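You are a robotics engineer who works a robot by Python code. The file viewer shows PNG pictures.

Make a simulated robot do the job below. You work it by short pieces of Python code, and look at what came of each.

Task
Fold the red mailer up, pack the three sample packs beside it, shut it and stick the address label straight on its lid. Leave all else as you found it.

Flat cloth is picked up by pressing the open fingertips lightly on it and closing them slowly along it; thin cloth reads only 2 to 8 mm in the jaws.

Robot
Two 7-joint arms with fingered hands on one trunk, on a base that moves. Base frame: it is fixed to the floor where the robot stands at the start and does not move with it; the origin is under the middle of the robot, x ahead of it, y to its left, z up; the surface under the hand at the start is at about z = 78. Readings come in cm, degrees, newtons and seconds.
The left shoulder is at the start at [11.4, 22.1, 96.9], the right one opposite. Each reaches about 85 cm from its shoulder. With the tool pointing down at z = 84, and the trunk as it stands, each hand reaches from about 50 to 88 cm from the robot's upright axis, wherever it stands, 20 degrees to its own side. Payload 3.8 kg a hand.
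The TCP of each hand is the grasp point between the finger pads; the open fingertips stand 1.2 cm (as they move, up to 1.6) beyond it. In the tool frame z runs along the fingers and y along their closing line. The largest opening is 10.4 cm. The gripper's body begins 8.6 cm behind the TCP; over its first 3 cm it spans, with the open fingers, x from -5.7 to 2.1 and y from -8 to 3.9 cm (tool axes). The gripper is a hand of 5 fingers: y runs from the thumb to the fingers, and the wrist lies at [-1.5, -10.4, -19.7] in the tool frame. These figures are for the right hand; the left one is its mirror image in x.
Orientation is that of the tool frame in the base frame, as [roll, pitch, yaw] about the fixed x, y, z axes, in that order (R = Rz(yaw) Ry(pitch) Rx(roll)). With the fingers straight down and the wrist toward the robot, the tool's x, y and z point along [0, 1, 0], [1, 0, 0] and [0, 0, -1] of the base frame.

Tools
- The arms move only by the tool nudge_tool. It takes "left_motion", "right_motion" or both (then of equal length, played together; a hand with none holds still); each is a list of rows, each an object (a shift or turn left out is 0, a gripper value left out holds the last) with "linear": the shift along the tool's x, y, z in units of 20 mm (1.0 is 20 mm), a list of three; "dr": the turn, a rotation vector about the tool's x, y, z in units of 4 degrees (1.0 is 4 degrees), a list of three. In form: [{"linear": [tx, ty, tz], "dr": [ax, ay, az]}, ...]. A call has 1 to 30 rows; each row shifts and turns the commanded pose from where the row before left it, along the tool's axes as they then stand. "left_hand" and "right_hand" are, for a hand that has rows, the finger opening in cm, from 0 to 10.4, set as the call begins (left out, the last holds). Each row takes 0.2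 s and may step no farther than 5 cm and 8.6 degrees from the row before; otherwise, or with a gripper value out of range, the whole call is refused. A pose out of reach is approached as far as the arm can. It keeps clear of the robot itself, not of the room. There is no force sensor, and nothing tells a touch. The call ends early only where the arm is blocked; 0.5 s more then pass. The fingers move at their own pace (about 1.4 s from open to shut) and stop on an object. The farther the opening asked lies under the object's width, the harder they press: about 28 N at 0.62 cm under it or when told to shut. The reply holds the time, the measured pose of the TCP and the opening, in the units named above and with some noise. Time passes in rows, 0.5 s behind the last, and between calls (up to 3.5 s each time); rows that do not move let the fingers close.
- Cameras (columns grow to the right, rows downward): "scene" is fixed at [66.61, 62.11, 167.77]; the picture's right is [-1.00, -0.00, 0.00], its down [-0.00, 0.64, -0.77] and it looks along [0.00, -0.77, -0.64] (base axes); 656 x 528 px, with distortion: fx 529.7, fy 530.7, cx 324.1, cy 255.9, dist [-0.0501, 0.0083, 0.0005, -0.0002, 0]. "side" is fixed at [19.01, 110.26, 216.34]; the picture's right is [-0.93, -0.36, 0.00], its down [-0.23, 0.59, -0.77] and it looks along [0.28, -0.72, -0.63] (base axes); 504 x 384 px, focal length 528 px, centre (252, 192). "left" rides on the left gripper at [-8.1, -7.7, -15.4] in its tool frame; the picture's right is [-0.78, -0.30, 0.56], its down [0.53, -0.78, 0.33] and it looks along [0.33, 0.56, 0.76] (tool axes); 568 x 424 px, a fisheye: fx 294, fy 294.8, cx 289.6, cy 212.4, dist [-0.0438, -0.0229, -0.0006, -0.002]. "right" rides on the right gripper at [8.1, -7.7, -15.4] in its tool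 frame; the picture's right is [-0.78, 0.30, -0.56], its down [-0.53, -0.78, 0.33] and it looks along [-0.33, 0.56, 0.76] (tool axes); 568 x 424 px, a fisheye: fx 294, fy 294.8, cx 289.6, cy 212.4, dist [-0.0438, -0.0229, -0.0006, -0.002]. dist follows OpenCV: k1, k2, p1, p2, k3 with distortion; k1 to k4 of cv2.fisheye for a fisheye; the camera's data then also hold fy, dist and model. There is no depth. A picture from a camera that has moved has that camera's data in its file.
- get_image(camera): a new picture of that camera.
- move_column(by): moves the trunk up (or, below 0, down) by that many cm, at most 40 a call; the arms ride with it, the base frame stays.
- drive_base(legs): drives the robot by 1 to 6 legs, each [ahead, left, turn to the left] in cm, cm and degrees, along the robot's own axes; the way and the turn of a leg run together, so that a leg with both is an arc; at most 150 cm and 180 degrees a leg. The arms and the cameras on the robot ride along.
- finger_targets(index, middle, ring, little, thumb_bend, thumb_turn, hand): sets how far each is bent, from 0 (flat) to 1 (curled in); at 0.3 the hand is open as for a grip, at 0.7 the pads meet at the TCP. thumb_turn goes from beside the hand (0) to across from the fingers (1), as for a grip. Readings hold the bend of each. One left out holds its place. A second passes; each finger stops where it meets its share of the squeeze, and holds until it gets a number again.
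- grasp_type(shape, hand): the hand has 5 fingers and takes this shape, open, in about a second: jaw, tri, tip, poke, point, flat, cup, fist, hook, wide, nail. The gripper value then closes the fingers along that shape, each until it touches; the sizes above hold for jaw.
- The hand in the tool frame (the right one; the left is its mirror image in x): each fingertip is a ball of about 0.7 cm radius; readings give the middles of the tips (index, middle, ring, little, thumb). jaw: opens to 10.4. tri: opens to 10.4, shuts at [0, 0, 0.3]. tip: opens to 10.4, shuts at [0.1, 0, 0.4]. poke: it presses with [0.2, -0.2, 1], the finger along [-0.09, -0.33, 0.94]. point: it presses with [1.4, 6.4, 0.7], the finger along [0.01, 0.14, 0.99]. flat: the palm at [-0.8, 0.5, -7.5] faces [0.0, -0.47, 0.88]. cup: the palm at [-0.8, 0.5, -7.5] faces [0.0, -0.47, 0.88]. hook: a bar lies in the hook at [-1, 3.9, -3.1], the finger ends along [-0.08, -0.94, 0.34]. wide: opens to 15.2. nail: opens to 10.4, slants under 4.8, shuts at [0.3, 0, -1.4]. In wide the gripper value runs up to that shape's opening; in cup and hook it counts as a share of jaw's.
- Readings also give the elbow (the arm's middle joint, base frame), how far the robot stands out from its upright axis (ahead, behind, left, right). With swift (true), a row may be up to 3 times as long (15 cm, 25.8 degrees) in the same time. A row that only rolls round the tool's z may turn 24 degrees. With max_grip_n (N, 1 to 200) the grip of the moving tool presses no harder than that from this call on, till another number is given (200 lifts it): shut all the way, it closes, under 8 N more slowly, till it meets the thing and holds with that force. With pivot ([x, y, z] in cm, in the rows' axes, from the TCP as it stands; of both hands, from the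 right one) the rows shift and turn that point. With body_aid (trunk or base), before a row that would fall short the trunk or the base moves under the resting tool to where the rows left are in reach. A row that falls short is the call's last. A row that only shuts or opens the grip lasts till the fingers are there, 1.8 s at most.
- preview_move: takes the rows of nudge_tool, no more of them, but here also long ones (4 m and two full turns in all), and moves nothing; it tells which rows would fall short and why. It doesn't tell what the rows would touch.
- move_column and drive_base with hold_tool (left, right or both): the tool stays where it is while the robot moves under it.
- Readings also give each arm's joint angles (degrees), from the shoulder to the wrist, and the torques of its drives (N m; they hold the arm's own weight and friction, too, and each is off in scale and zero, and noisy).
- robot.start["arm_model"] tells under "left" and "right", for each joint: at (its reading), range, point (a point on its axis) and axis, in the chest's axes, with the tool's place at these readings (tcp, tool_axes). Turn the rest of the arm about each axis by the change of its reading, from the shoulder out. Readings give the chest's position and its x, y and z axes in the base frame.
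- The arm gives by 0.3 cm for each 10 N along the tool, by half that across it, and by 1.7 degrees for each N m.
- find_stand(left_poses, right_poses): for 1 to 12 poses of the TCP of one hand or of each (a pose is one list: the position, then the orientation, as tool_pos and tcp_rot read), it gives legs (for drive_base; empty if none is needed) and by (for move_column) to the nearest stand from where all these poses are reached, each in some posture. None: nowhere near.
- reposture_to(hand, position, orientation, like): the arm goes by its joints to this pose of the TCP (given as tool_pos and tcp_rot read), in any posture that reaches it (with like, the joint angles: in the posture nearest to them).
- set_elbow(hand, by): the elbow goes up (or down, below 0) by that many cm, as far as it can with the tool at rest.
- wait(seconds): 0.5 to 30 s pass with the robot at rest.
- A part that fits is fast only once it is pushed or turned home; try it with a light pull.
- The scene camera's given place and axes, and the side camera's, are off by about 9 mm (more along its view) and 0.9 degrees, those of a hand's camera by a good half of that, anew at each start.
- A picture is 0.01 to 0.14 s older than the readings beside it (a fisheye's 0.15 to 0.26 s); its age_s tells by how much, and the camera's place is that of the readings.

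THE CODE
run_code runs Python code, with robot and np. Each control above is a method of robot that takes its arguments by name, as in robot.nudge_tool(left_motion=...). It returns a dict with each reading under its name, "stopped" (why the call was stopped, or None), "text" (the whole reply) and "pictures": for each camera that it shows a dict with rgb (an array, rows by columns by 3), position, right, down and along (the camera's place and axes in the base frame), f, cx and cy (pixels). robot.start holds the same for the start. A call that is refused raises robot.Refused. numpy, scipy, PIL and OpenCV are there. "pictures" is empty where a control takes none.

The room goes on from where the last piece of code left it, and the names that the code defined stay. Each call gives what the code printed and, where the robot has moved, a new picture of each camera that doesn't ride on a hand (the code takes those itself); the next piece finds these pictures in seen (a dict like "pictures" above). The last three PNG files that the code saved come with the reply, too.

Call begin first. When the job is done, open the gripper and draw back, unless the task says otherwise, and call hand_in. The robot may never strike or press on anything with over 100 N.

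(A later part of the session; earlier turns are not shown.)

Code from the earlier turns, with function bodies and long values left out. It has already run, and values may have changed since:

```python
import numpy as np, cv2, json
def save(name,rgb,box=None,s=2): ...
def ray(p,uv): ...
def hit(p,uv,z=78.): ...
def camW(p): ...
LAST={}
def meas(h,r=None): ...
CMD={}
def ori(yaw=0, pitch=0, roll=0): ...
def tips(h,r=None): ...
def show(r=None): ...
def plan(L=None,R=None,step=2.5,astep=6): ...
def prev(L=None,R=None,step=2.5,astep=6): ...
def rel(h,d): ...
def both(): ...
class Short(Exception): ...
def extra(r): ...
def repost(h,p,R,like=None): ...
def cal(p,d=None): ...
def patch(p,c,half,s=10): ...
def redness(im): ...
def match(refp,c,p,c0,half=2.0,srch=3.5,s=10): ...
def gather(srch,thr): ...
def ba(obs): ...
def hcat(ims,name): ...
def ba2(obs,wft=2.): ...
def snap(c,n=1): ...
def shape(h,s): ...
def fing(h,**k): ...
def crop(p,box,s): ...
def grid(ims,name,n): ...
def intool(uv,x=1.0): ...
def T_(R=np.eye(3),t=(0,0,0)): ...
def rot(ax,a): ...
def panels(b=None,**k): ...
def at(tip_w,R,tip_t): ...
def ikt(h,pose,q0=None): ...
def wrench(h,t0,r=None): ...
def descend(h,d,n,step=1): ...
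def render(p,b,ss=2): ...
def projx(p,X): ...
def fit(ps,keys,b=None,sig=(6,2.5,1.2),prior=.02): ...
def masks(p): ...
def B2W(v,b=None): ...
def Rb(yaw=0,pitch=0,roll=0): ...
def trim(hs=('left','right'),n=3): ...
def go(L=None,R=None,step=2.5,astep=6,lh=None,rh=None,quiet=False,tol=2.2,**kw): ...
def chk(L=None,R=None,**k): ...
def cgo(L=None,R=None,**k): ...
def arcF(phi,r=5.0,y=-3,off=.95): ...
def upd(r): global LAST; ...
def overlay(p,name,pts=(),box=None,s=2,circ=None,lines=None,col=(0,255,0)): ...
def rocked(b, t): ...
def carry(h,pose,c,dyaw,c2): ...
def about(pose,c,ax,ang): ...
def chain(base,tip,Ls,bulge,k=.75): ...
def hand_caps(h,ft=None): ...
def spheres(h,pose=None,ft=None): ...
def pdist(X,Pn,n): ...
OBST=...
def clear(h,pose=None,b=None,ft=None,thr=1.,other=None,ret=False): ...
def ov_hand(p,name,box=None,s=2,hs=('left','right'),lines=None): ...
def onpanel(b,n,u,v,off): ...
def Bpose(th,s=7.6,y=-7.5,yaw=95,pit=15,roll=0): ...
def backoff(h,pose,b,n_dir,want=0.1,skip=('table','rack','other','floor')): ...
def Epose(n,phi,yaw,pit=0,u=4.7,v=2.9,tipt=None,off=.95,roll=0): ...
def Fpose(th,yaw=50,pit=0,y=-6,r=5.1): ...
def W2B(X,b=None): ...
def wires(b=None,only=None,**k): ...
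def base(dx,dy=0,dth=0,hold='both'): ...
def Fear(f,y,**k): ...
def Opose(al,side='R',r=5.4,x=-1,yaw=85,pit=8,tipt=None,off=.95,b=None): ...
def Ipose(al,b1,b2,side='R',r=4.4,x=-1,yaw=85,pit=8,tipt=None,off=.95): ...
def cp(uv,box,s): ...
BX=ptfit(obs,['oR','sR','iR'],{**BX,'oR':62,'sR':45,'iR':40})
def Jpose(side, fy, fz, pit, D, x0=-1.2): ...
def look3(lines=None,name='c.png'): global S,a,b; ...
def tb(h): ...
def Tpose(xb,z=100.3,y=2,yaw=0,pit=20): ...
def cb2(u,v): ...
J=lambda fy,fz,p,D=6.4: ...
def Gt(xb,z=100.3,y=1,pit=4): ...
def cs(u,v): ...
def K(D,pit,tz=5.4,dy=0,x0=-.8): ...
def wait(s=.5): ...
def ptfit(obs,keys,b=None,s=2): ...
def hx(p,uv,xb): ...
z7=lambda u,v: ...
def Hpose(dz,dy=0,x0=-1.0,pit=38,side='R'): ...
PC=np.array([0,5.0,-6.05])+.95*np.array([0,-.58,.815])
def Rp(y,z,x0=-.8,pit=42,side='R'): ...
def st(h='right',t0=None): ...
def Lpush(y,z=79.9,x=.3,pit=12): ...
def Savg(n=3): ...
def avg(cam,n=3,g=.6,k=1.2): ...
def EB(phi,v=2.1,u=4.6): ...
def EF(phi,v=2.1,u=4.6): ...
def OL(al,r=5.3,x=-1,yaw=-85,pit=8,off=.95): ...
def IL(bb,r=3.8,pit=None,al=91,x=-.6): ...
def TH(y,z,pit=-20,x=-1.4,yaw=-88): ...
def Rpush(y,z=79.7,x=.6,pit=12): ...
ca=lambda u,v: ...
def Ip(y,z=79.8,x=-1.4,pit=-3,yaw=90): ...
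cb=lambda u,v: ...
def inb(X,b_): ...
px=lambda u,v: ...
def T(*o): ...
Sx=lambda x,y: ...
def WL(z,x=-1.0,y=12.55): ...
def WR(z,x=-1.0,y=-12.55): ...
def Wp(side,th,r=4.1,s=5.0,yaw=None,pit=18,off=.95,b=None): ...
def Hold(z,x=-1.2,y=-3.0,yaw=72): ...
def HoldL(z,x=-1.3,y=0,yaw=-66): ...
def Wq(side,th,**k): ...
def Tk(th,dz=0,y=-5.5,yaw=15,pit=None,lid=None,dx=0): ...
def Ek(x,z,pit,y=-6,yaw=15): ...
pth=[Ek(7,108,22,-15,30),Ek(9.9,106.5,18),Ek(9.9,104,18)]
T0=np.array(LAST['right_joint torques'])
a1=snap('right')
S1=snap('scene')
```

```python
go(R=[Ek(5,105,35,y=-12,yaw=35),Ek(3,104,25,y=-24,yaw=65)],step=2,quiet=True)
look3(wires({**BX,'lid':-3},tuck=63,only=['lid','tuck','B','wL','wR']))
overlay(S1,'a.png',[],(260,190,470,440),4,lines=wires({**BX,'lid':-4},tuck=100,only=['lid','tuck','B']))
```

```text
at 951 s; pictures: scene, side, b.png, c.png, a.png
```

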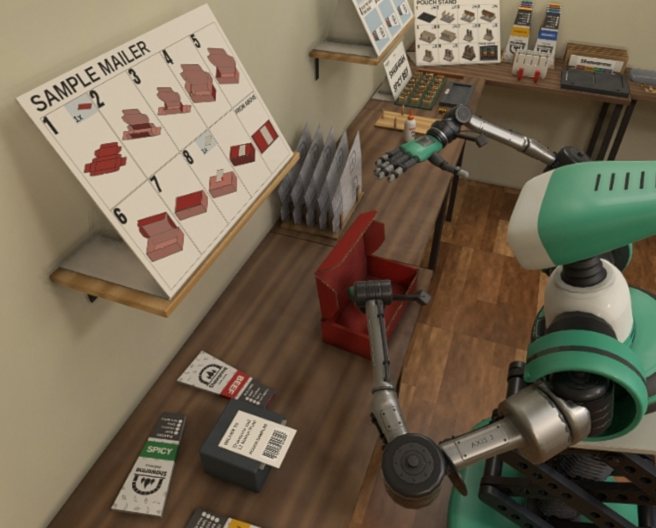

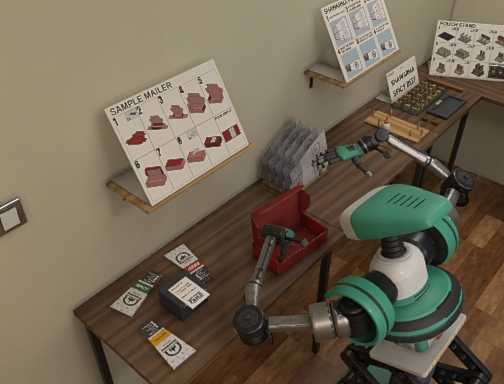

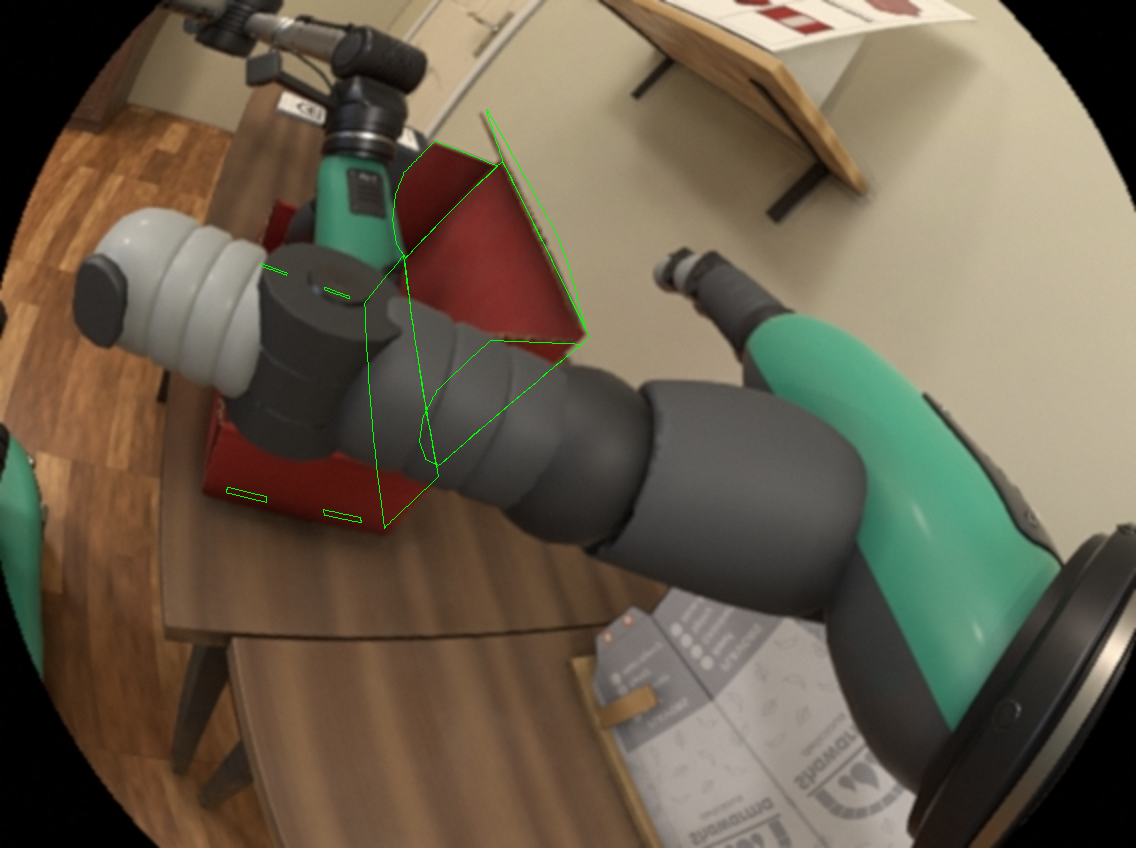

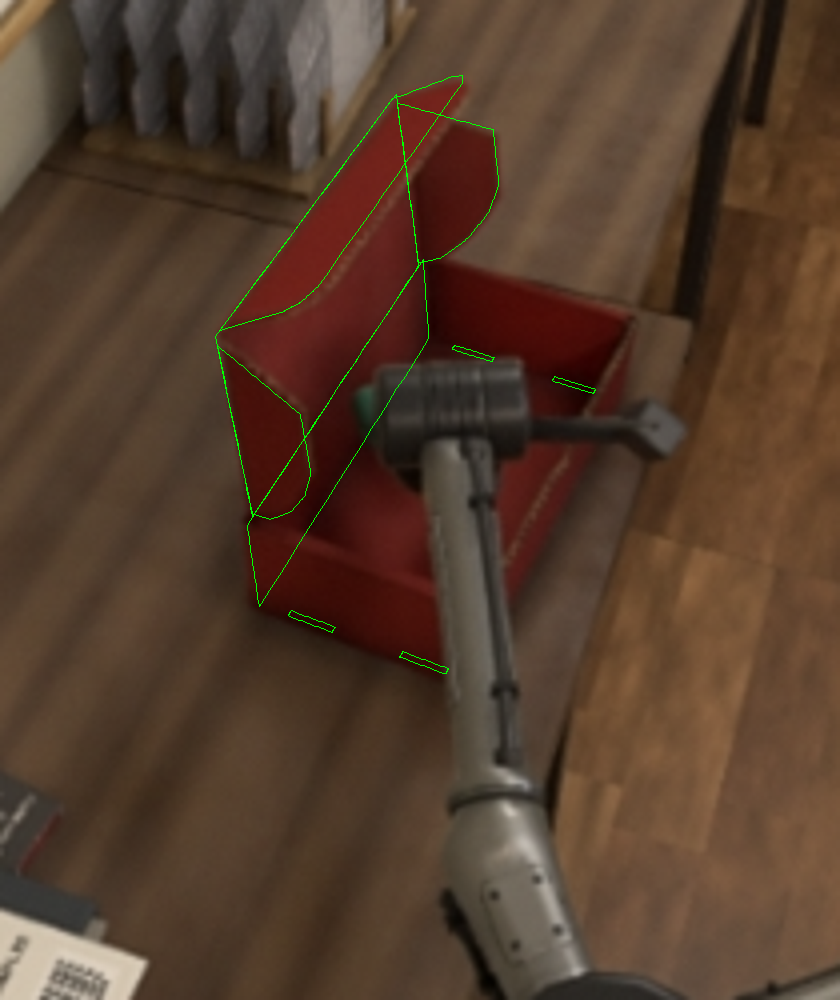

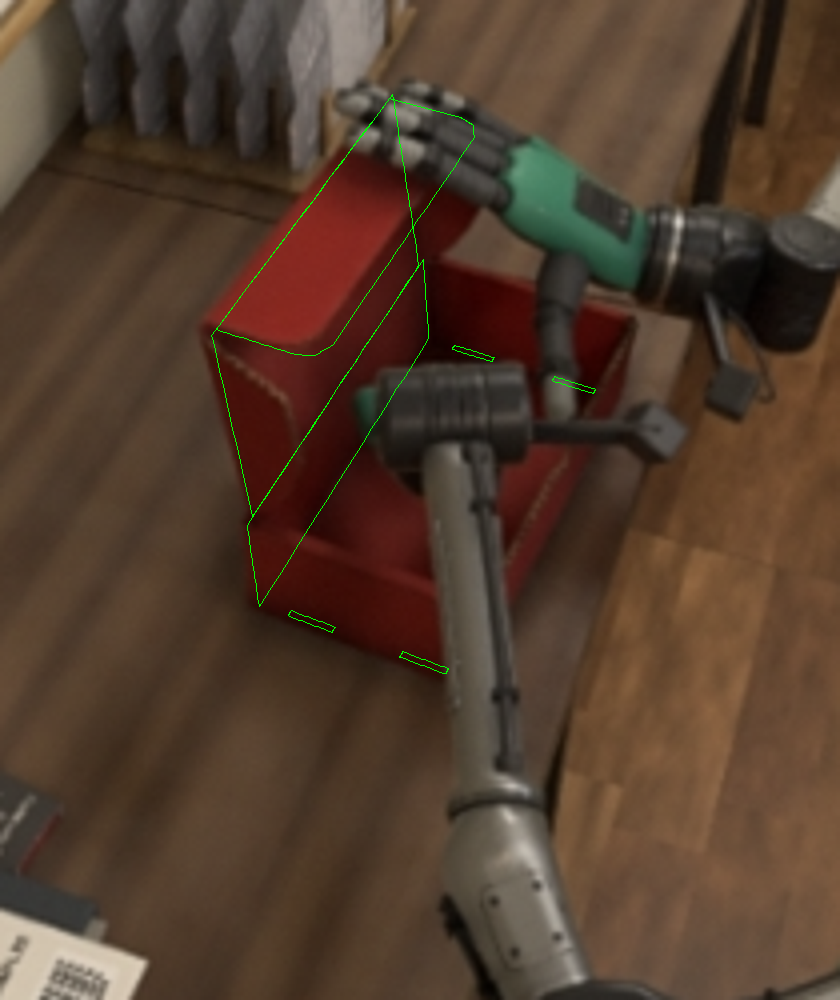

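```python
BX.update(tuck=66,lid=-3)
go(L=[HoldL(79.6,y=3.5),HoldL(81,y=3.5)],step=.8,quiet=True)
go(L=[HoldL(86.5,y=3.5,x=-1.8),HoldL(89,y=3.5,x=-5),(B2W([-6,20,92]),Rb(-70,0))],step=2,quiet=True)
shape('right','jaw')
go(R=(np.array([55.,-33,96]),ori(80,5)),L=(np.array([66.,24,90]),ori(-60,0)),step=2.5)
V1=avg('left',2,.8,1.1)
go(L=(np.array([70.,22,88]),ori(-20,0)),step=2.5,quiet=True)
V2=avg('left',2,.8,1.1)
save('a.png',V1['rgb'],None,2); save('b.png',V2['rgb'],None,2)
print([ (n,a_.round(1),b_.round(1),r_) for a_,b_,r_,n in hand_caps('left',None) if n[:2] in ('wr','ca','pa')])
```

```text
left [65.96 24.01 89.93]  err [-0.04  0.01 -0.07] ang 0.0 gap 10.21 q [98.6, 64.3, -53.7, 99.1, 104.4, -81.9, -24.7]
right [ 55.12 -33.09  95.76]  err [ 0.12 -0.09 -0.24] ang 0.2 gap 9.84 q [101.7, 83.3, -50.5, 99.9, 131.0, -95.9, -50.8]
[('palm', array([ -0.4,  -3.6, -12. ]), array([-1. ,  1.1, -8.7]), 1.65), ('palm', array([  1.2,  -3.6, -12. ]), array([ 1.1,  1.7, -8.3]), 1.65), ('palm', array([  2.7,  -3.6, -12. ]), array([ 3.1,  1.2, -8.6]), 1.65), ('palm', array([  4. ,  -3.6, -12. ]), array([ 4.8, -0.2, -9.5]), 1.65), ('wrist', array([  1.5,  -6.8, -15. ]), array([  1.5,  -8.5, -17.2]), 3.3), ('wristj', array([  1.5, -10.4, -19.7]), array([  1.5, -10.5, -19.8]), 4.6), ('cam', array([  1.5,  -9. , -17.5]), array([ -8.1,  -8.2, -16. ]), 0.7), ('cam', array([ -8.3,  -8.2, -16. ]), array([ -8.4,  -8.3, -16.1]), 2)]
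at 963 s; pictures: scene, side, a.png, b.png
```

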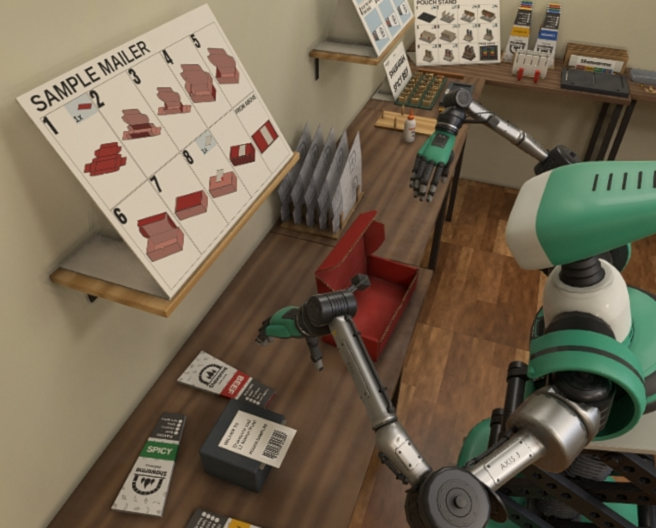

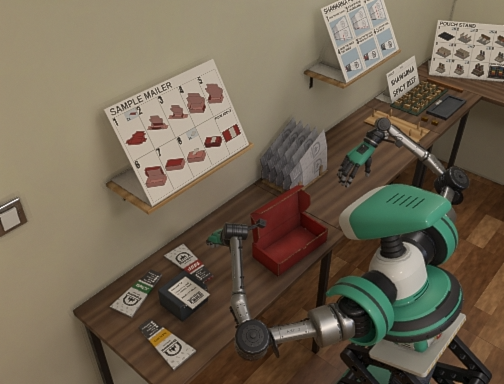

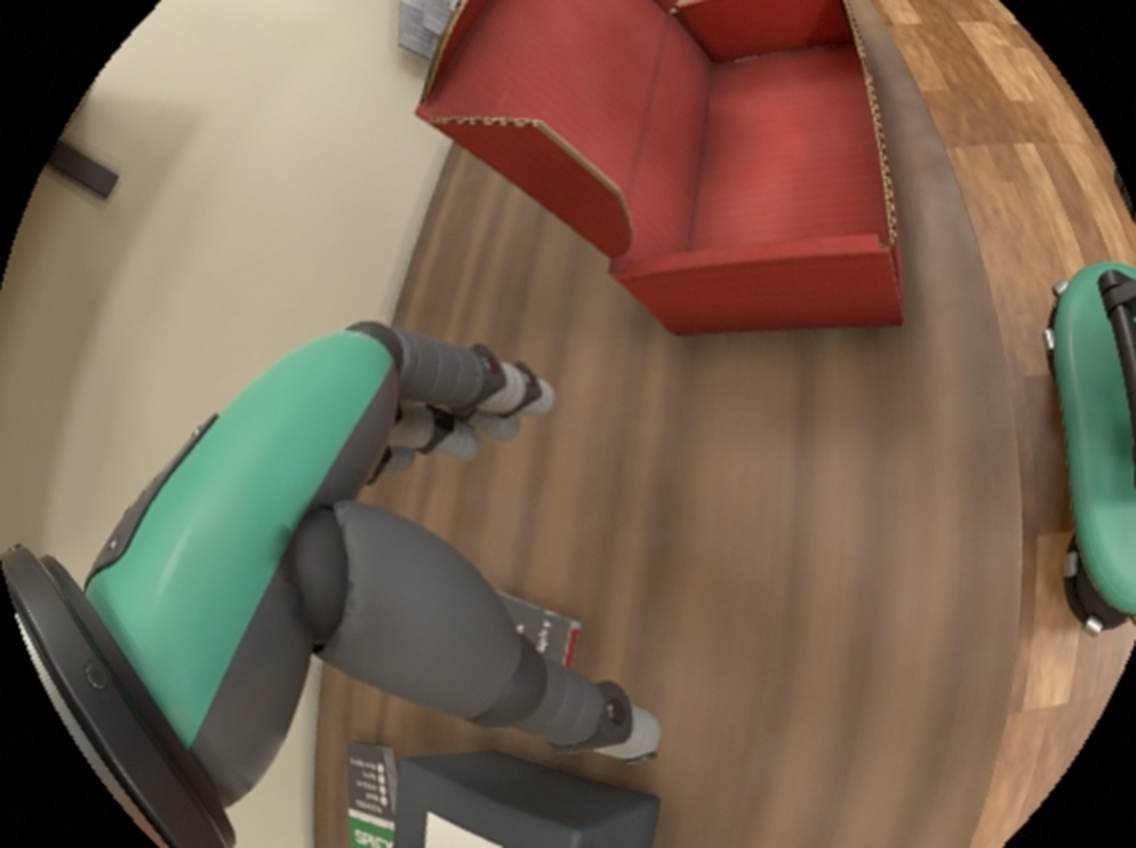

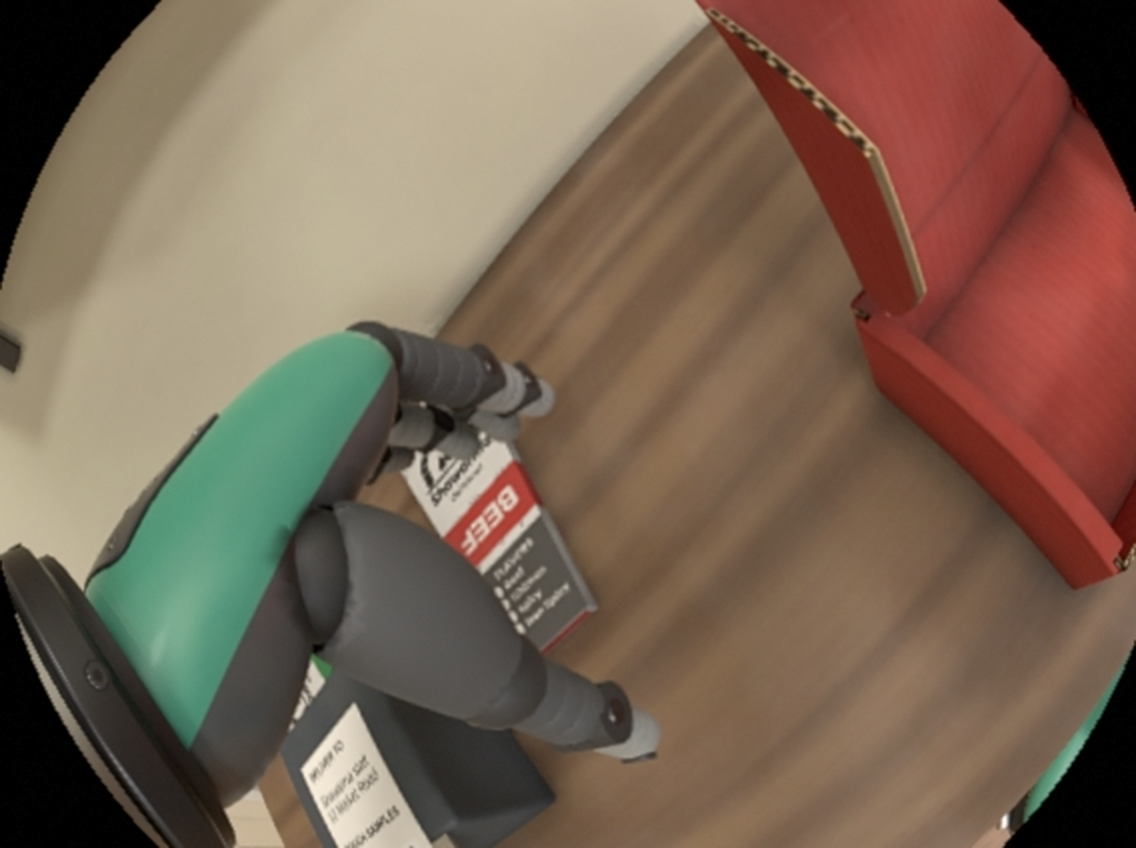

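```python
save('a.png',V2['rgb'],(235,200,315,340),7)
S=Savg(); Sd=avg('side',2,.7,1.2); Bq=avg('right',2,.7,1.2)
save('b.png',Bq['rgb'],None,2); save('c.png',S['rgb'],(30,130,330,330),3.5)
```

```text
at 963 s; pictures: a.png, b.png, c.png
```

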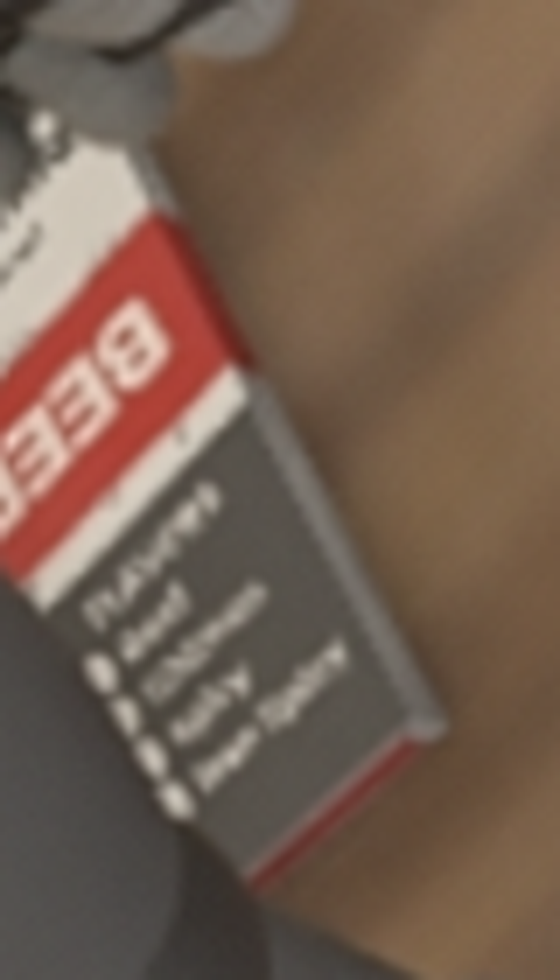

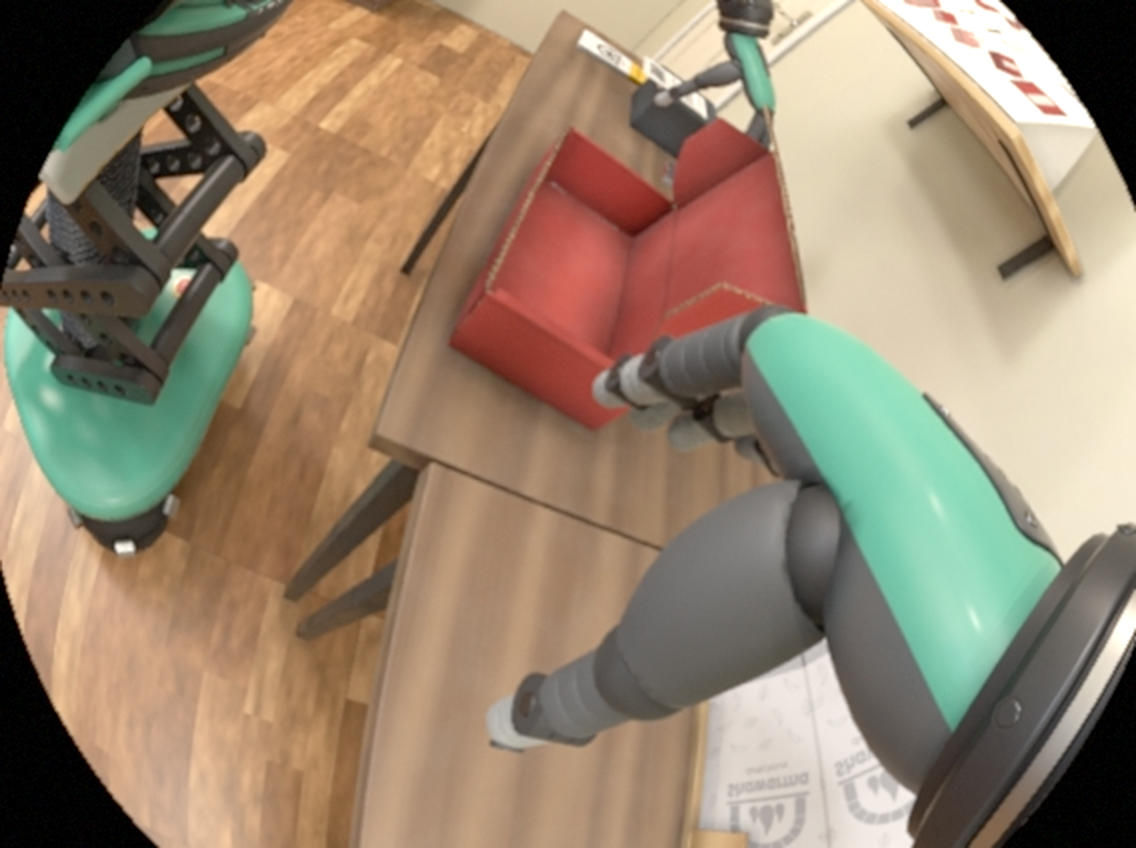

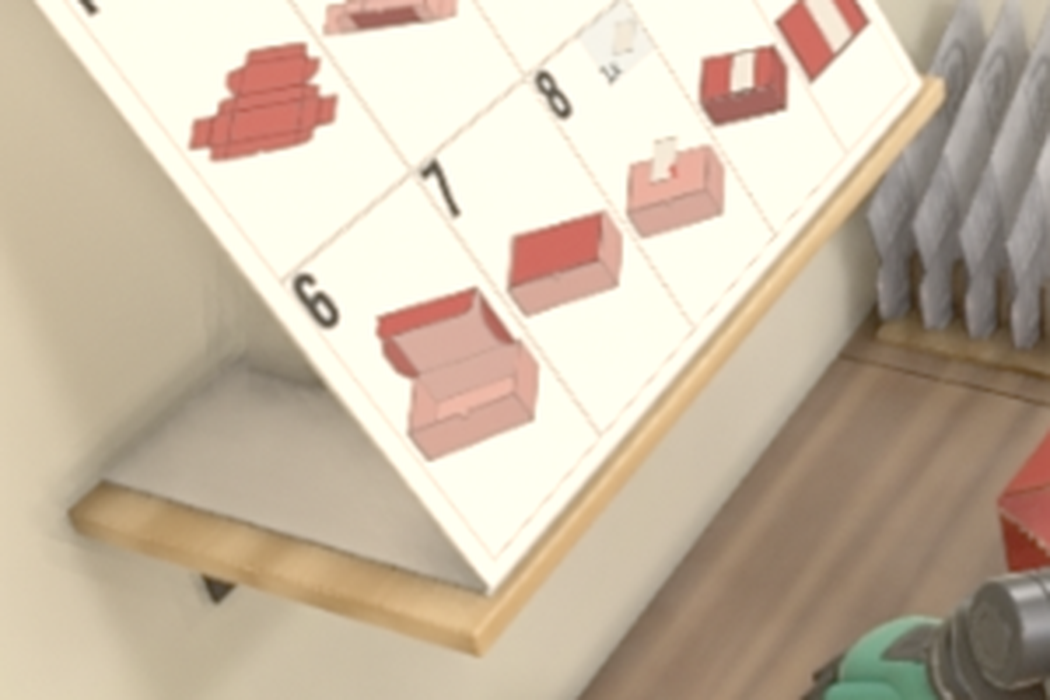

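```python
bt=hit(V2,(297.8,304.5),78)
for z in (78.6,78.8,79,79.2,79.5): print(z,(hit(V2,(292.6,303.1),z)-bt).round(2))
print(bt)
def hitx(p,uv,x): w=ray(p,uv); return p['position']+w*(x-p['position'][0])/w[0]
print(hitx(S,(50.1,280.1),97.3),hitx(Bq,px(1074,278),97.3),hitx(Bq,px(1003,273),97.3),hitx(Bq,px(911,124),97.3))
print(T((S,(299.5,157.2)),(Bq,px(1008,140))))
print(hit(S,(166.1,317.2),117),hit(S,(166.1,317.2),119))
```

```text
78.6 [0.22 0.09 0.6 ]
78.8 [0.12 0.01 0.8 ]
79 [ 0.01 -0.08  1.  ]
79.2 [-0.09 -0.16  1.2 ]
79.5 [-0.24 -0.28  1.5 ]
[72.88 26.48 78.  ]
[ 97.3   45.9  118.01] [ 97.3   -0.78 116.23] [ 97.3    5.05 108.15] [ 97.3   39.46 108.29]
(array([ 78.13,  -0.69, 116.54]), [2.530677810887522, 2.455474640160339])
[ 78.17  45.24 117.  ] [ 76.72  46.72 119.  ]
at 963 s; pictures: none, as the robot has not moved
```

```python
OBST['shelf']=((76.5,-2,114.5),(97,47,150)); OBST['labelbox']=((66.7,34.8,78),(79,47.2,85)); OBST['label']=((63.3,36.8,84),(76,45,86.3))
def pack(w,n,z=79.0):
    w=np.array(w,float); n=np.array(n,float); u=(w-n)/np.linalg.norm(w-n); v=np.array([-u[1],u[0]])
    c=w-u*9.05
    o=[w+v*4.45,w-v*4.45,n-v*2.4,n+v*2.4,w+v*4.45]
    return dict(c=c,u=u,ang=np.degrees(np.arctan2(u[1],u[0])),line=np.array([[*q,z] for q in o]))
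PK={'beef':pack((92.9,27.5),(73.0,28.9)),'spicy':pack((85.0,57.8),(89.6,38.5)),'chick':pack((56.1,56.0),(76.0,55.6))}
print({k:(v['c'].round(1),round(v['ang'],1)) for k,v in PK.items()})
go(L=(np.array([70.,25,88]),ori(-75,0)),step=2.5,quiet=True)
base(7,3)
k=PK['beef']; Rg=ori(k['ang']-90,0)
path=[(np.array([76.,24,87]),Rg),(np.r_[k['c']-[0,3],85],Rg),(np.r_[k['c'],83],Rg)]
for p in plan(L=path+[(np.r_[k['c'],79.2],Rg)])['left']: 
    c=clear('left',p,BX,thr=1.0)
    if c: print(p[0].round(1),c)
r=prev(L=path+[(np.r_[k['c'],79.],Rg)])
```

```text
{'beef': (array([83.9, 28.1]), np.float64(-4.0)), 'spicy': (array([87.1, 49. ]), np.float64(103.4)), 'chick': (array([65.1, 55.8]), np.float64(178.8))}
chest [24.11  3.04 98.54] [16.43, -2.96, -20.5]
[83.9 28.1 79.2] {'table': (0.1, 'mid3')}
every row is in reach
left fingertips at the last pose, as now bent (base frame): [[85.3, -8.1, 78.7], [86.9, -8.8, 78.6], [88.4, -9.6, 79.0], [89.9, -10.0, 81.0], [90.8, 2.4, 78.9]]
at 969 s; pictures: scene, side
```

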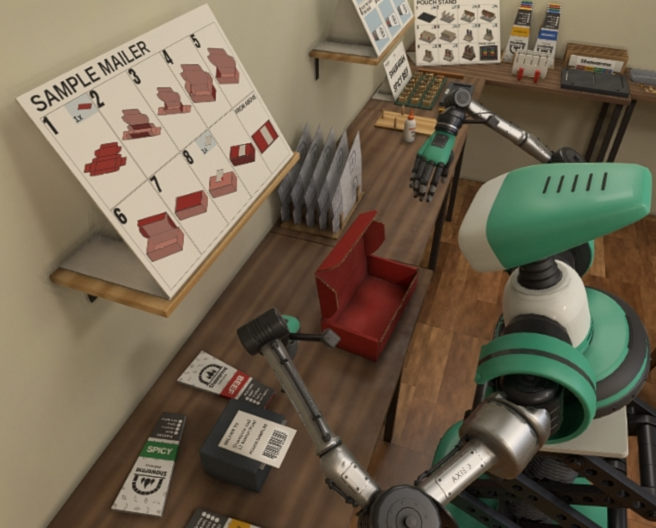

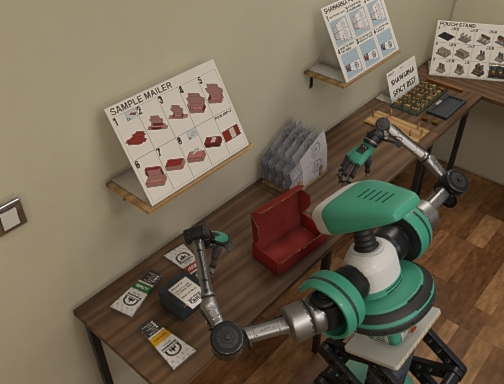

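```python
go(L=path,step=2,lh=10.0)
a=snap('left'); overlay(a,'a.png',lines=[v['line'] for v in PK.values()])
S=snap('scene'); overlay(S,'c.png',[],(100,260,360,528),4,lines=[v['line'] for v in PK.values()])
print(tips('left').round(2))
```

```text
left [83.82 28.29 83.11]  err [-0.05  0.15  0.11] ang 0.3 gap 9.8 q [105.0, 32.6, -57.9, 42.3, 102.5, -100.9, -80.2]
right [ 55.29 -33.09  95.74]  err [ 0.1  -0.09 -0.07] ang 0.0 gap 9.84 q [103.5, 99.3, -53.1, 108.0, 139.7, -96.9, -56.1]
[[82.94 22.76 82.74]
 [84.53 22.4  82.7 ]
 [86.23 22.32 83.14]
 [87.72 22.44 85.12]
 [84.12 34.09 82.91]]
at 972 s; pictures: scene, side, a.png, c.png
```

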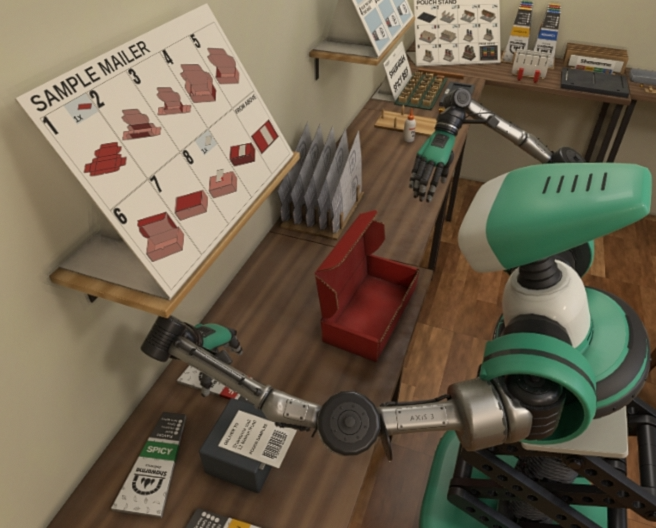

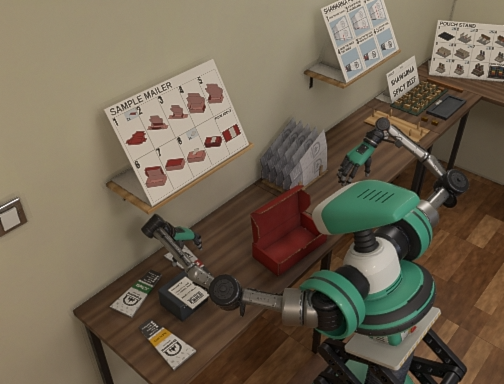

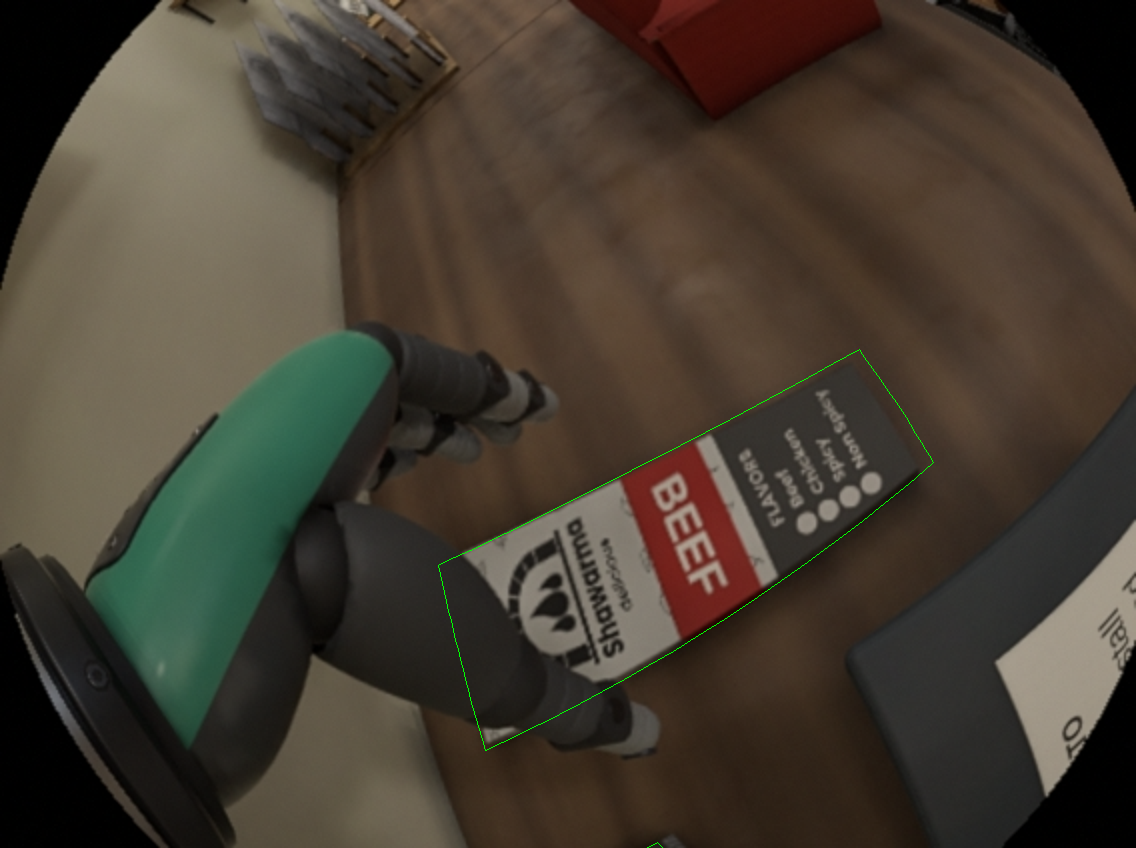

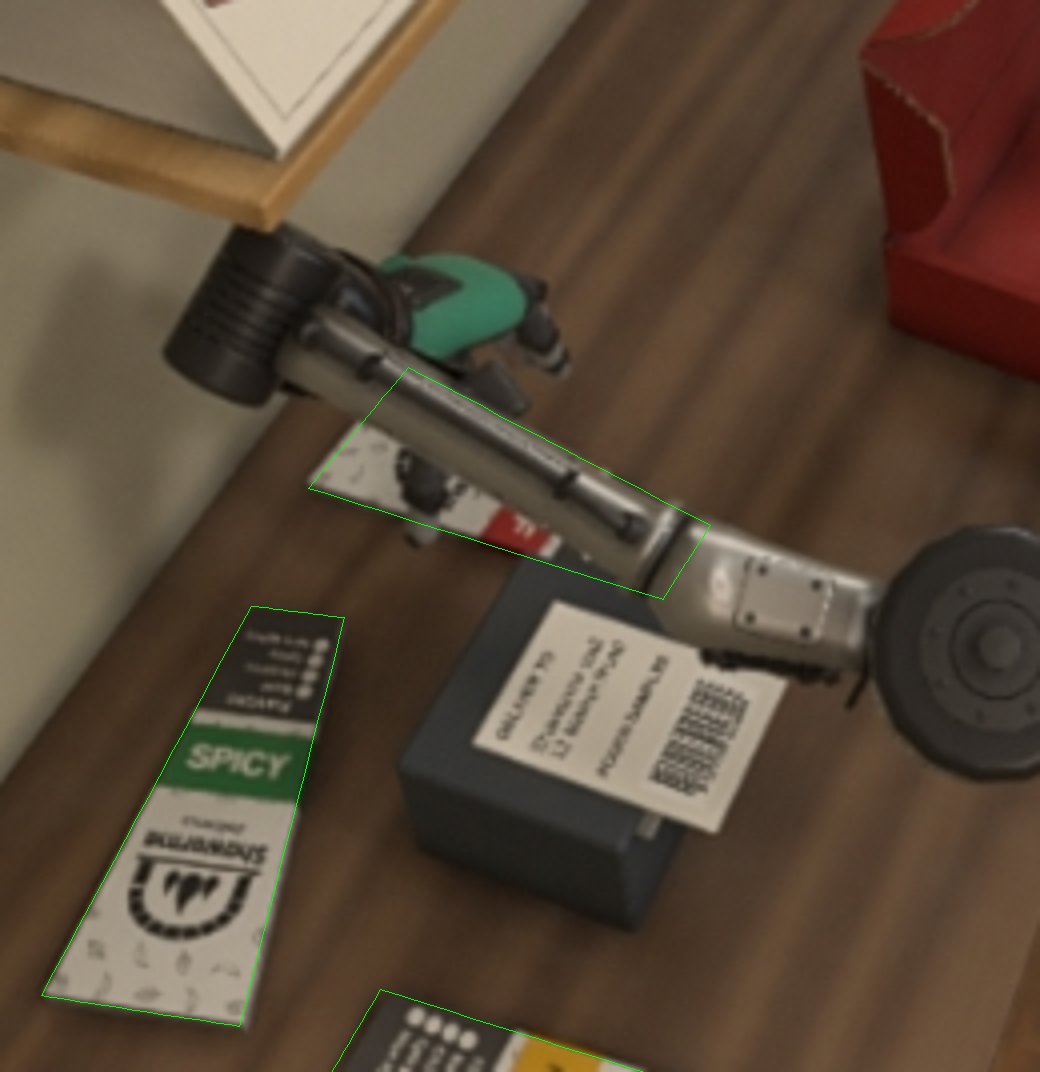

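```python
def grab(k,Rg,z=78.75,N=14):
    go(L=(np.r_[k['c'],80.3],Rg),step=1,quiet=True); t0=np.array(LAST['left_joint torques'])
    go(L=(np.r_[k['c'],z],Rg),step=.4,quiet=True); print(tips('left')[:,2].round(2),wrench('left',t0))
    go(L=CMD['left'],lh=0,max_grip_n=N,quiet=True); wait(.7)
    print(tips('left').round(2),LAST['left_gap'] if 'left_gap' in LAST else '',wrench('left',t0)); show()
    return t0
Rg=ori(k['ang']-90,-1)
t0=grab(k,Rg)
go(L=rel('left',[0,0,3.3]),step=.6); print(wrench('left',t0))
a=snap('left'); overlay(a,'a.png',lines=[k['line']+[0,0,3]])
```

```text
[78.71 78.68 79.13 81.13 78.94] [0.01 1.45 7.63]
[[82.73 23.93 78.86]
 [84.43 22.79 78.84]
 [86.01 23.34 79.2 ]
 [87.74 24.28 80.46]
 [83.97 32.1  78.98]]  [-0.48 -3.01  7.8 ]
left [83.67 27.87 79.26]  err [-0.2  -0.27  0.51] ang 0.8 gap 7.21 q [101.9, 34.2, -61.0, 45.2, 104.5, -96.6, -81.7]
right [ 55.12 -33.13  95.71]  err [-0.07 -0.13 -0.1 ] ang 0.1 gap 9.84 q [103.7, 99.2, -52.9, 108.0, 139.7, -97.1, -55.9]
left [83.77 28.14 82.13]  err [-0.1   0.    0.08] ang 0.1 gap 2.97 q [105.0, 33.6, -60.4, 44.5, 103.5, -99.6, -79.8]
right [ 55.2  -33.07  95.72]  err [ 0.01 -0.07 -0.09] ang 0.0 gap 9.84 q [103.7, 99.2, -52.9, 108.0, 139.7, -97.1, -55.9]
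[-1.02  1.18 -0.33]
at 977 s; pictures: scene, side, a.png
```

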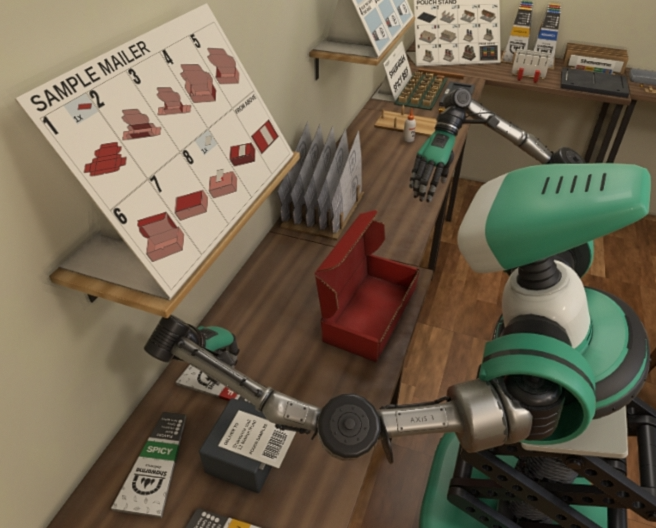

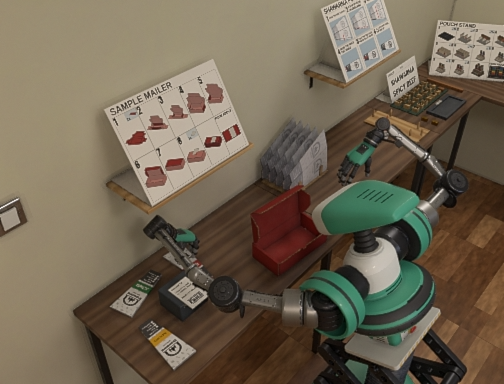

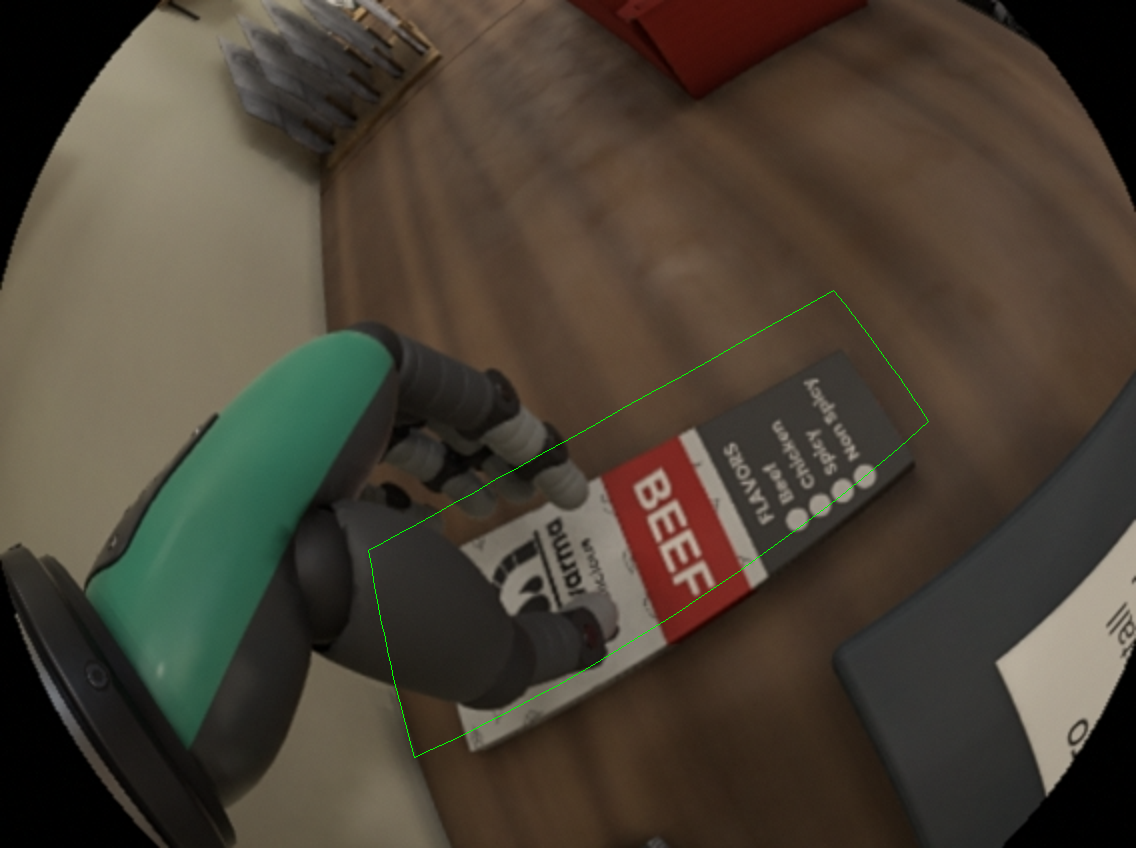

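```python
for g in (7.0,8.4):
    go(L=CMD['left'],lh=g,quiet=True); wait(.8); print(g,np.array(LAST['left_fingertips']).tolist())
a=snap('left'); overlay(a,'a.png',lines=[k['line']])
A=avg('left',3,.7,1.3); save('b.png',A['rgb'],(220,160,480,400),4.5)
```

```text
7.0 [[-0.58, 4.21, 0.43], [1.17, 4.18, 0.46], [2.72, 4.3, 0.13], [4.33, 4.36, -1.26], [0.0, -4.28, 0.28]]
8.4 [[-0.62, 4.93, 0.37], [1.09, 4.92, 0.43], [2.66, 4.97, 0.1], [4.32, 4.92, -1.55], [-0.02, -5.02, 0.3]]
at 982 s; pictures: scene, side, a.png, b.png
```

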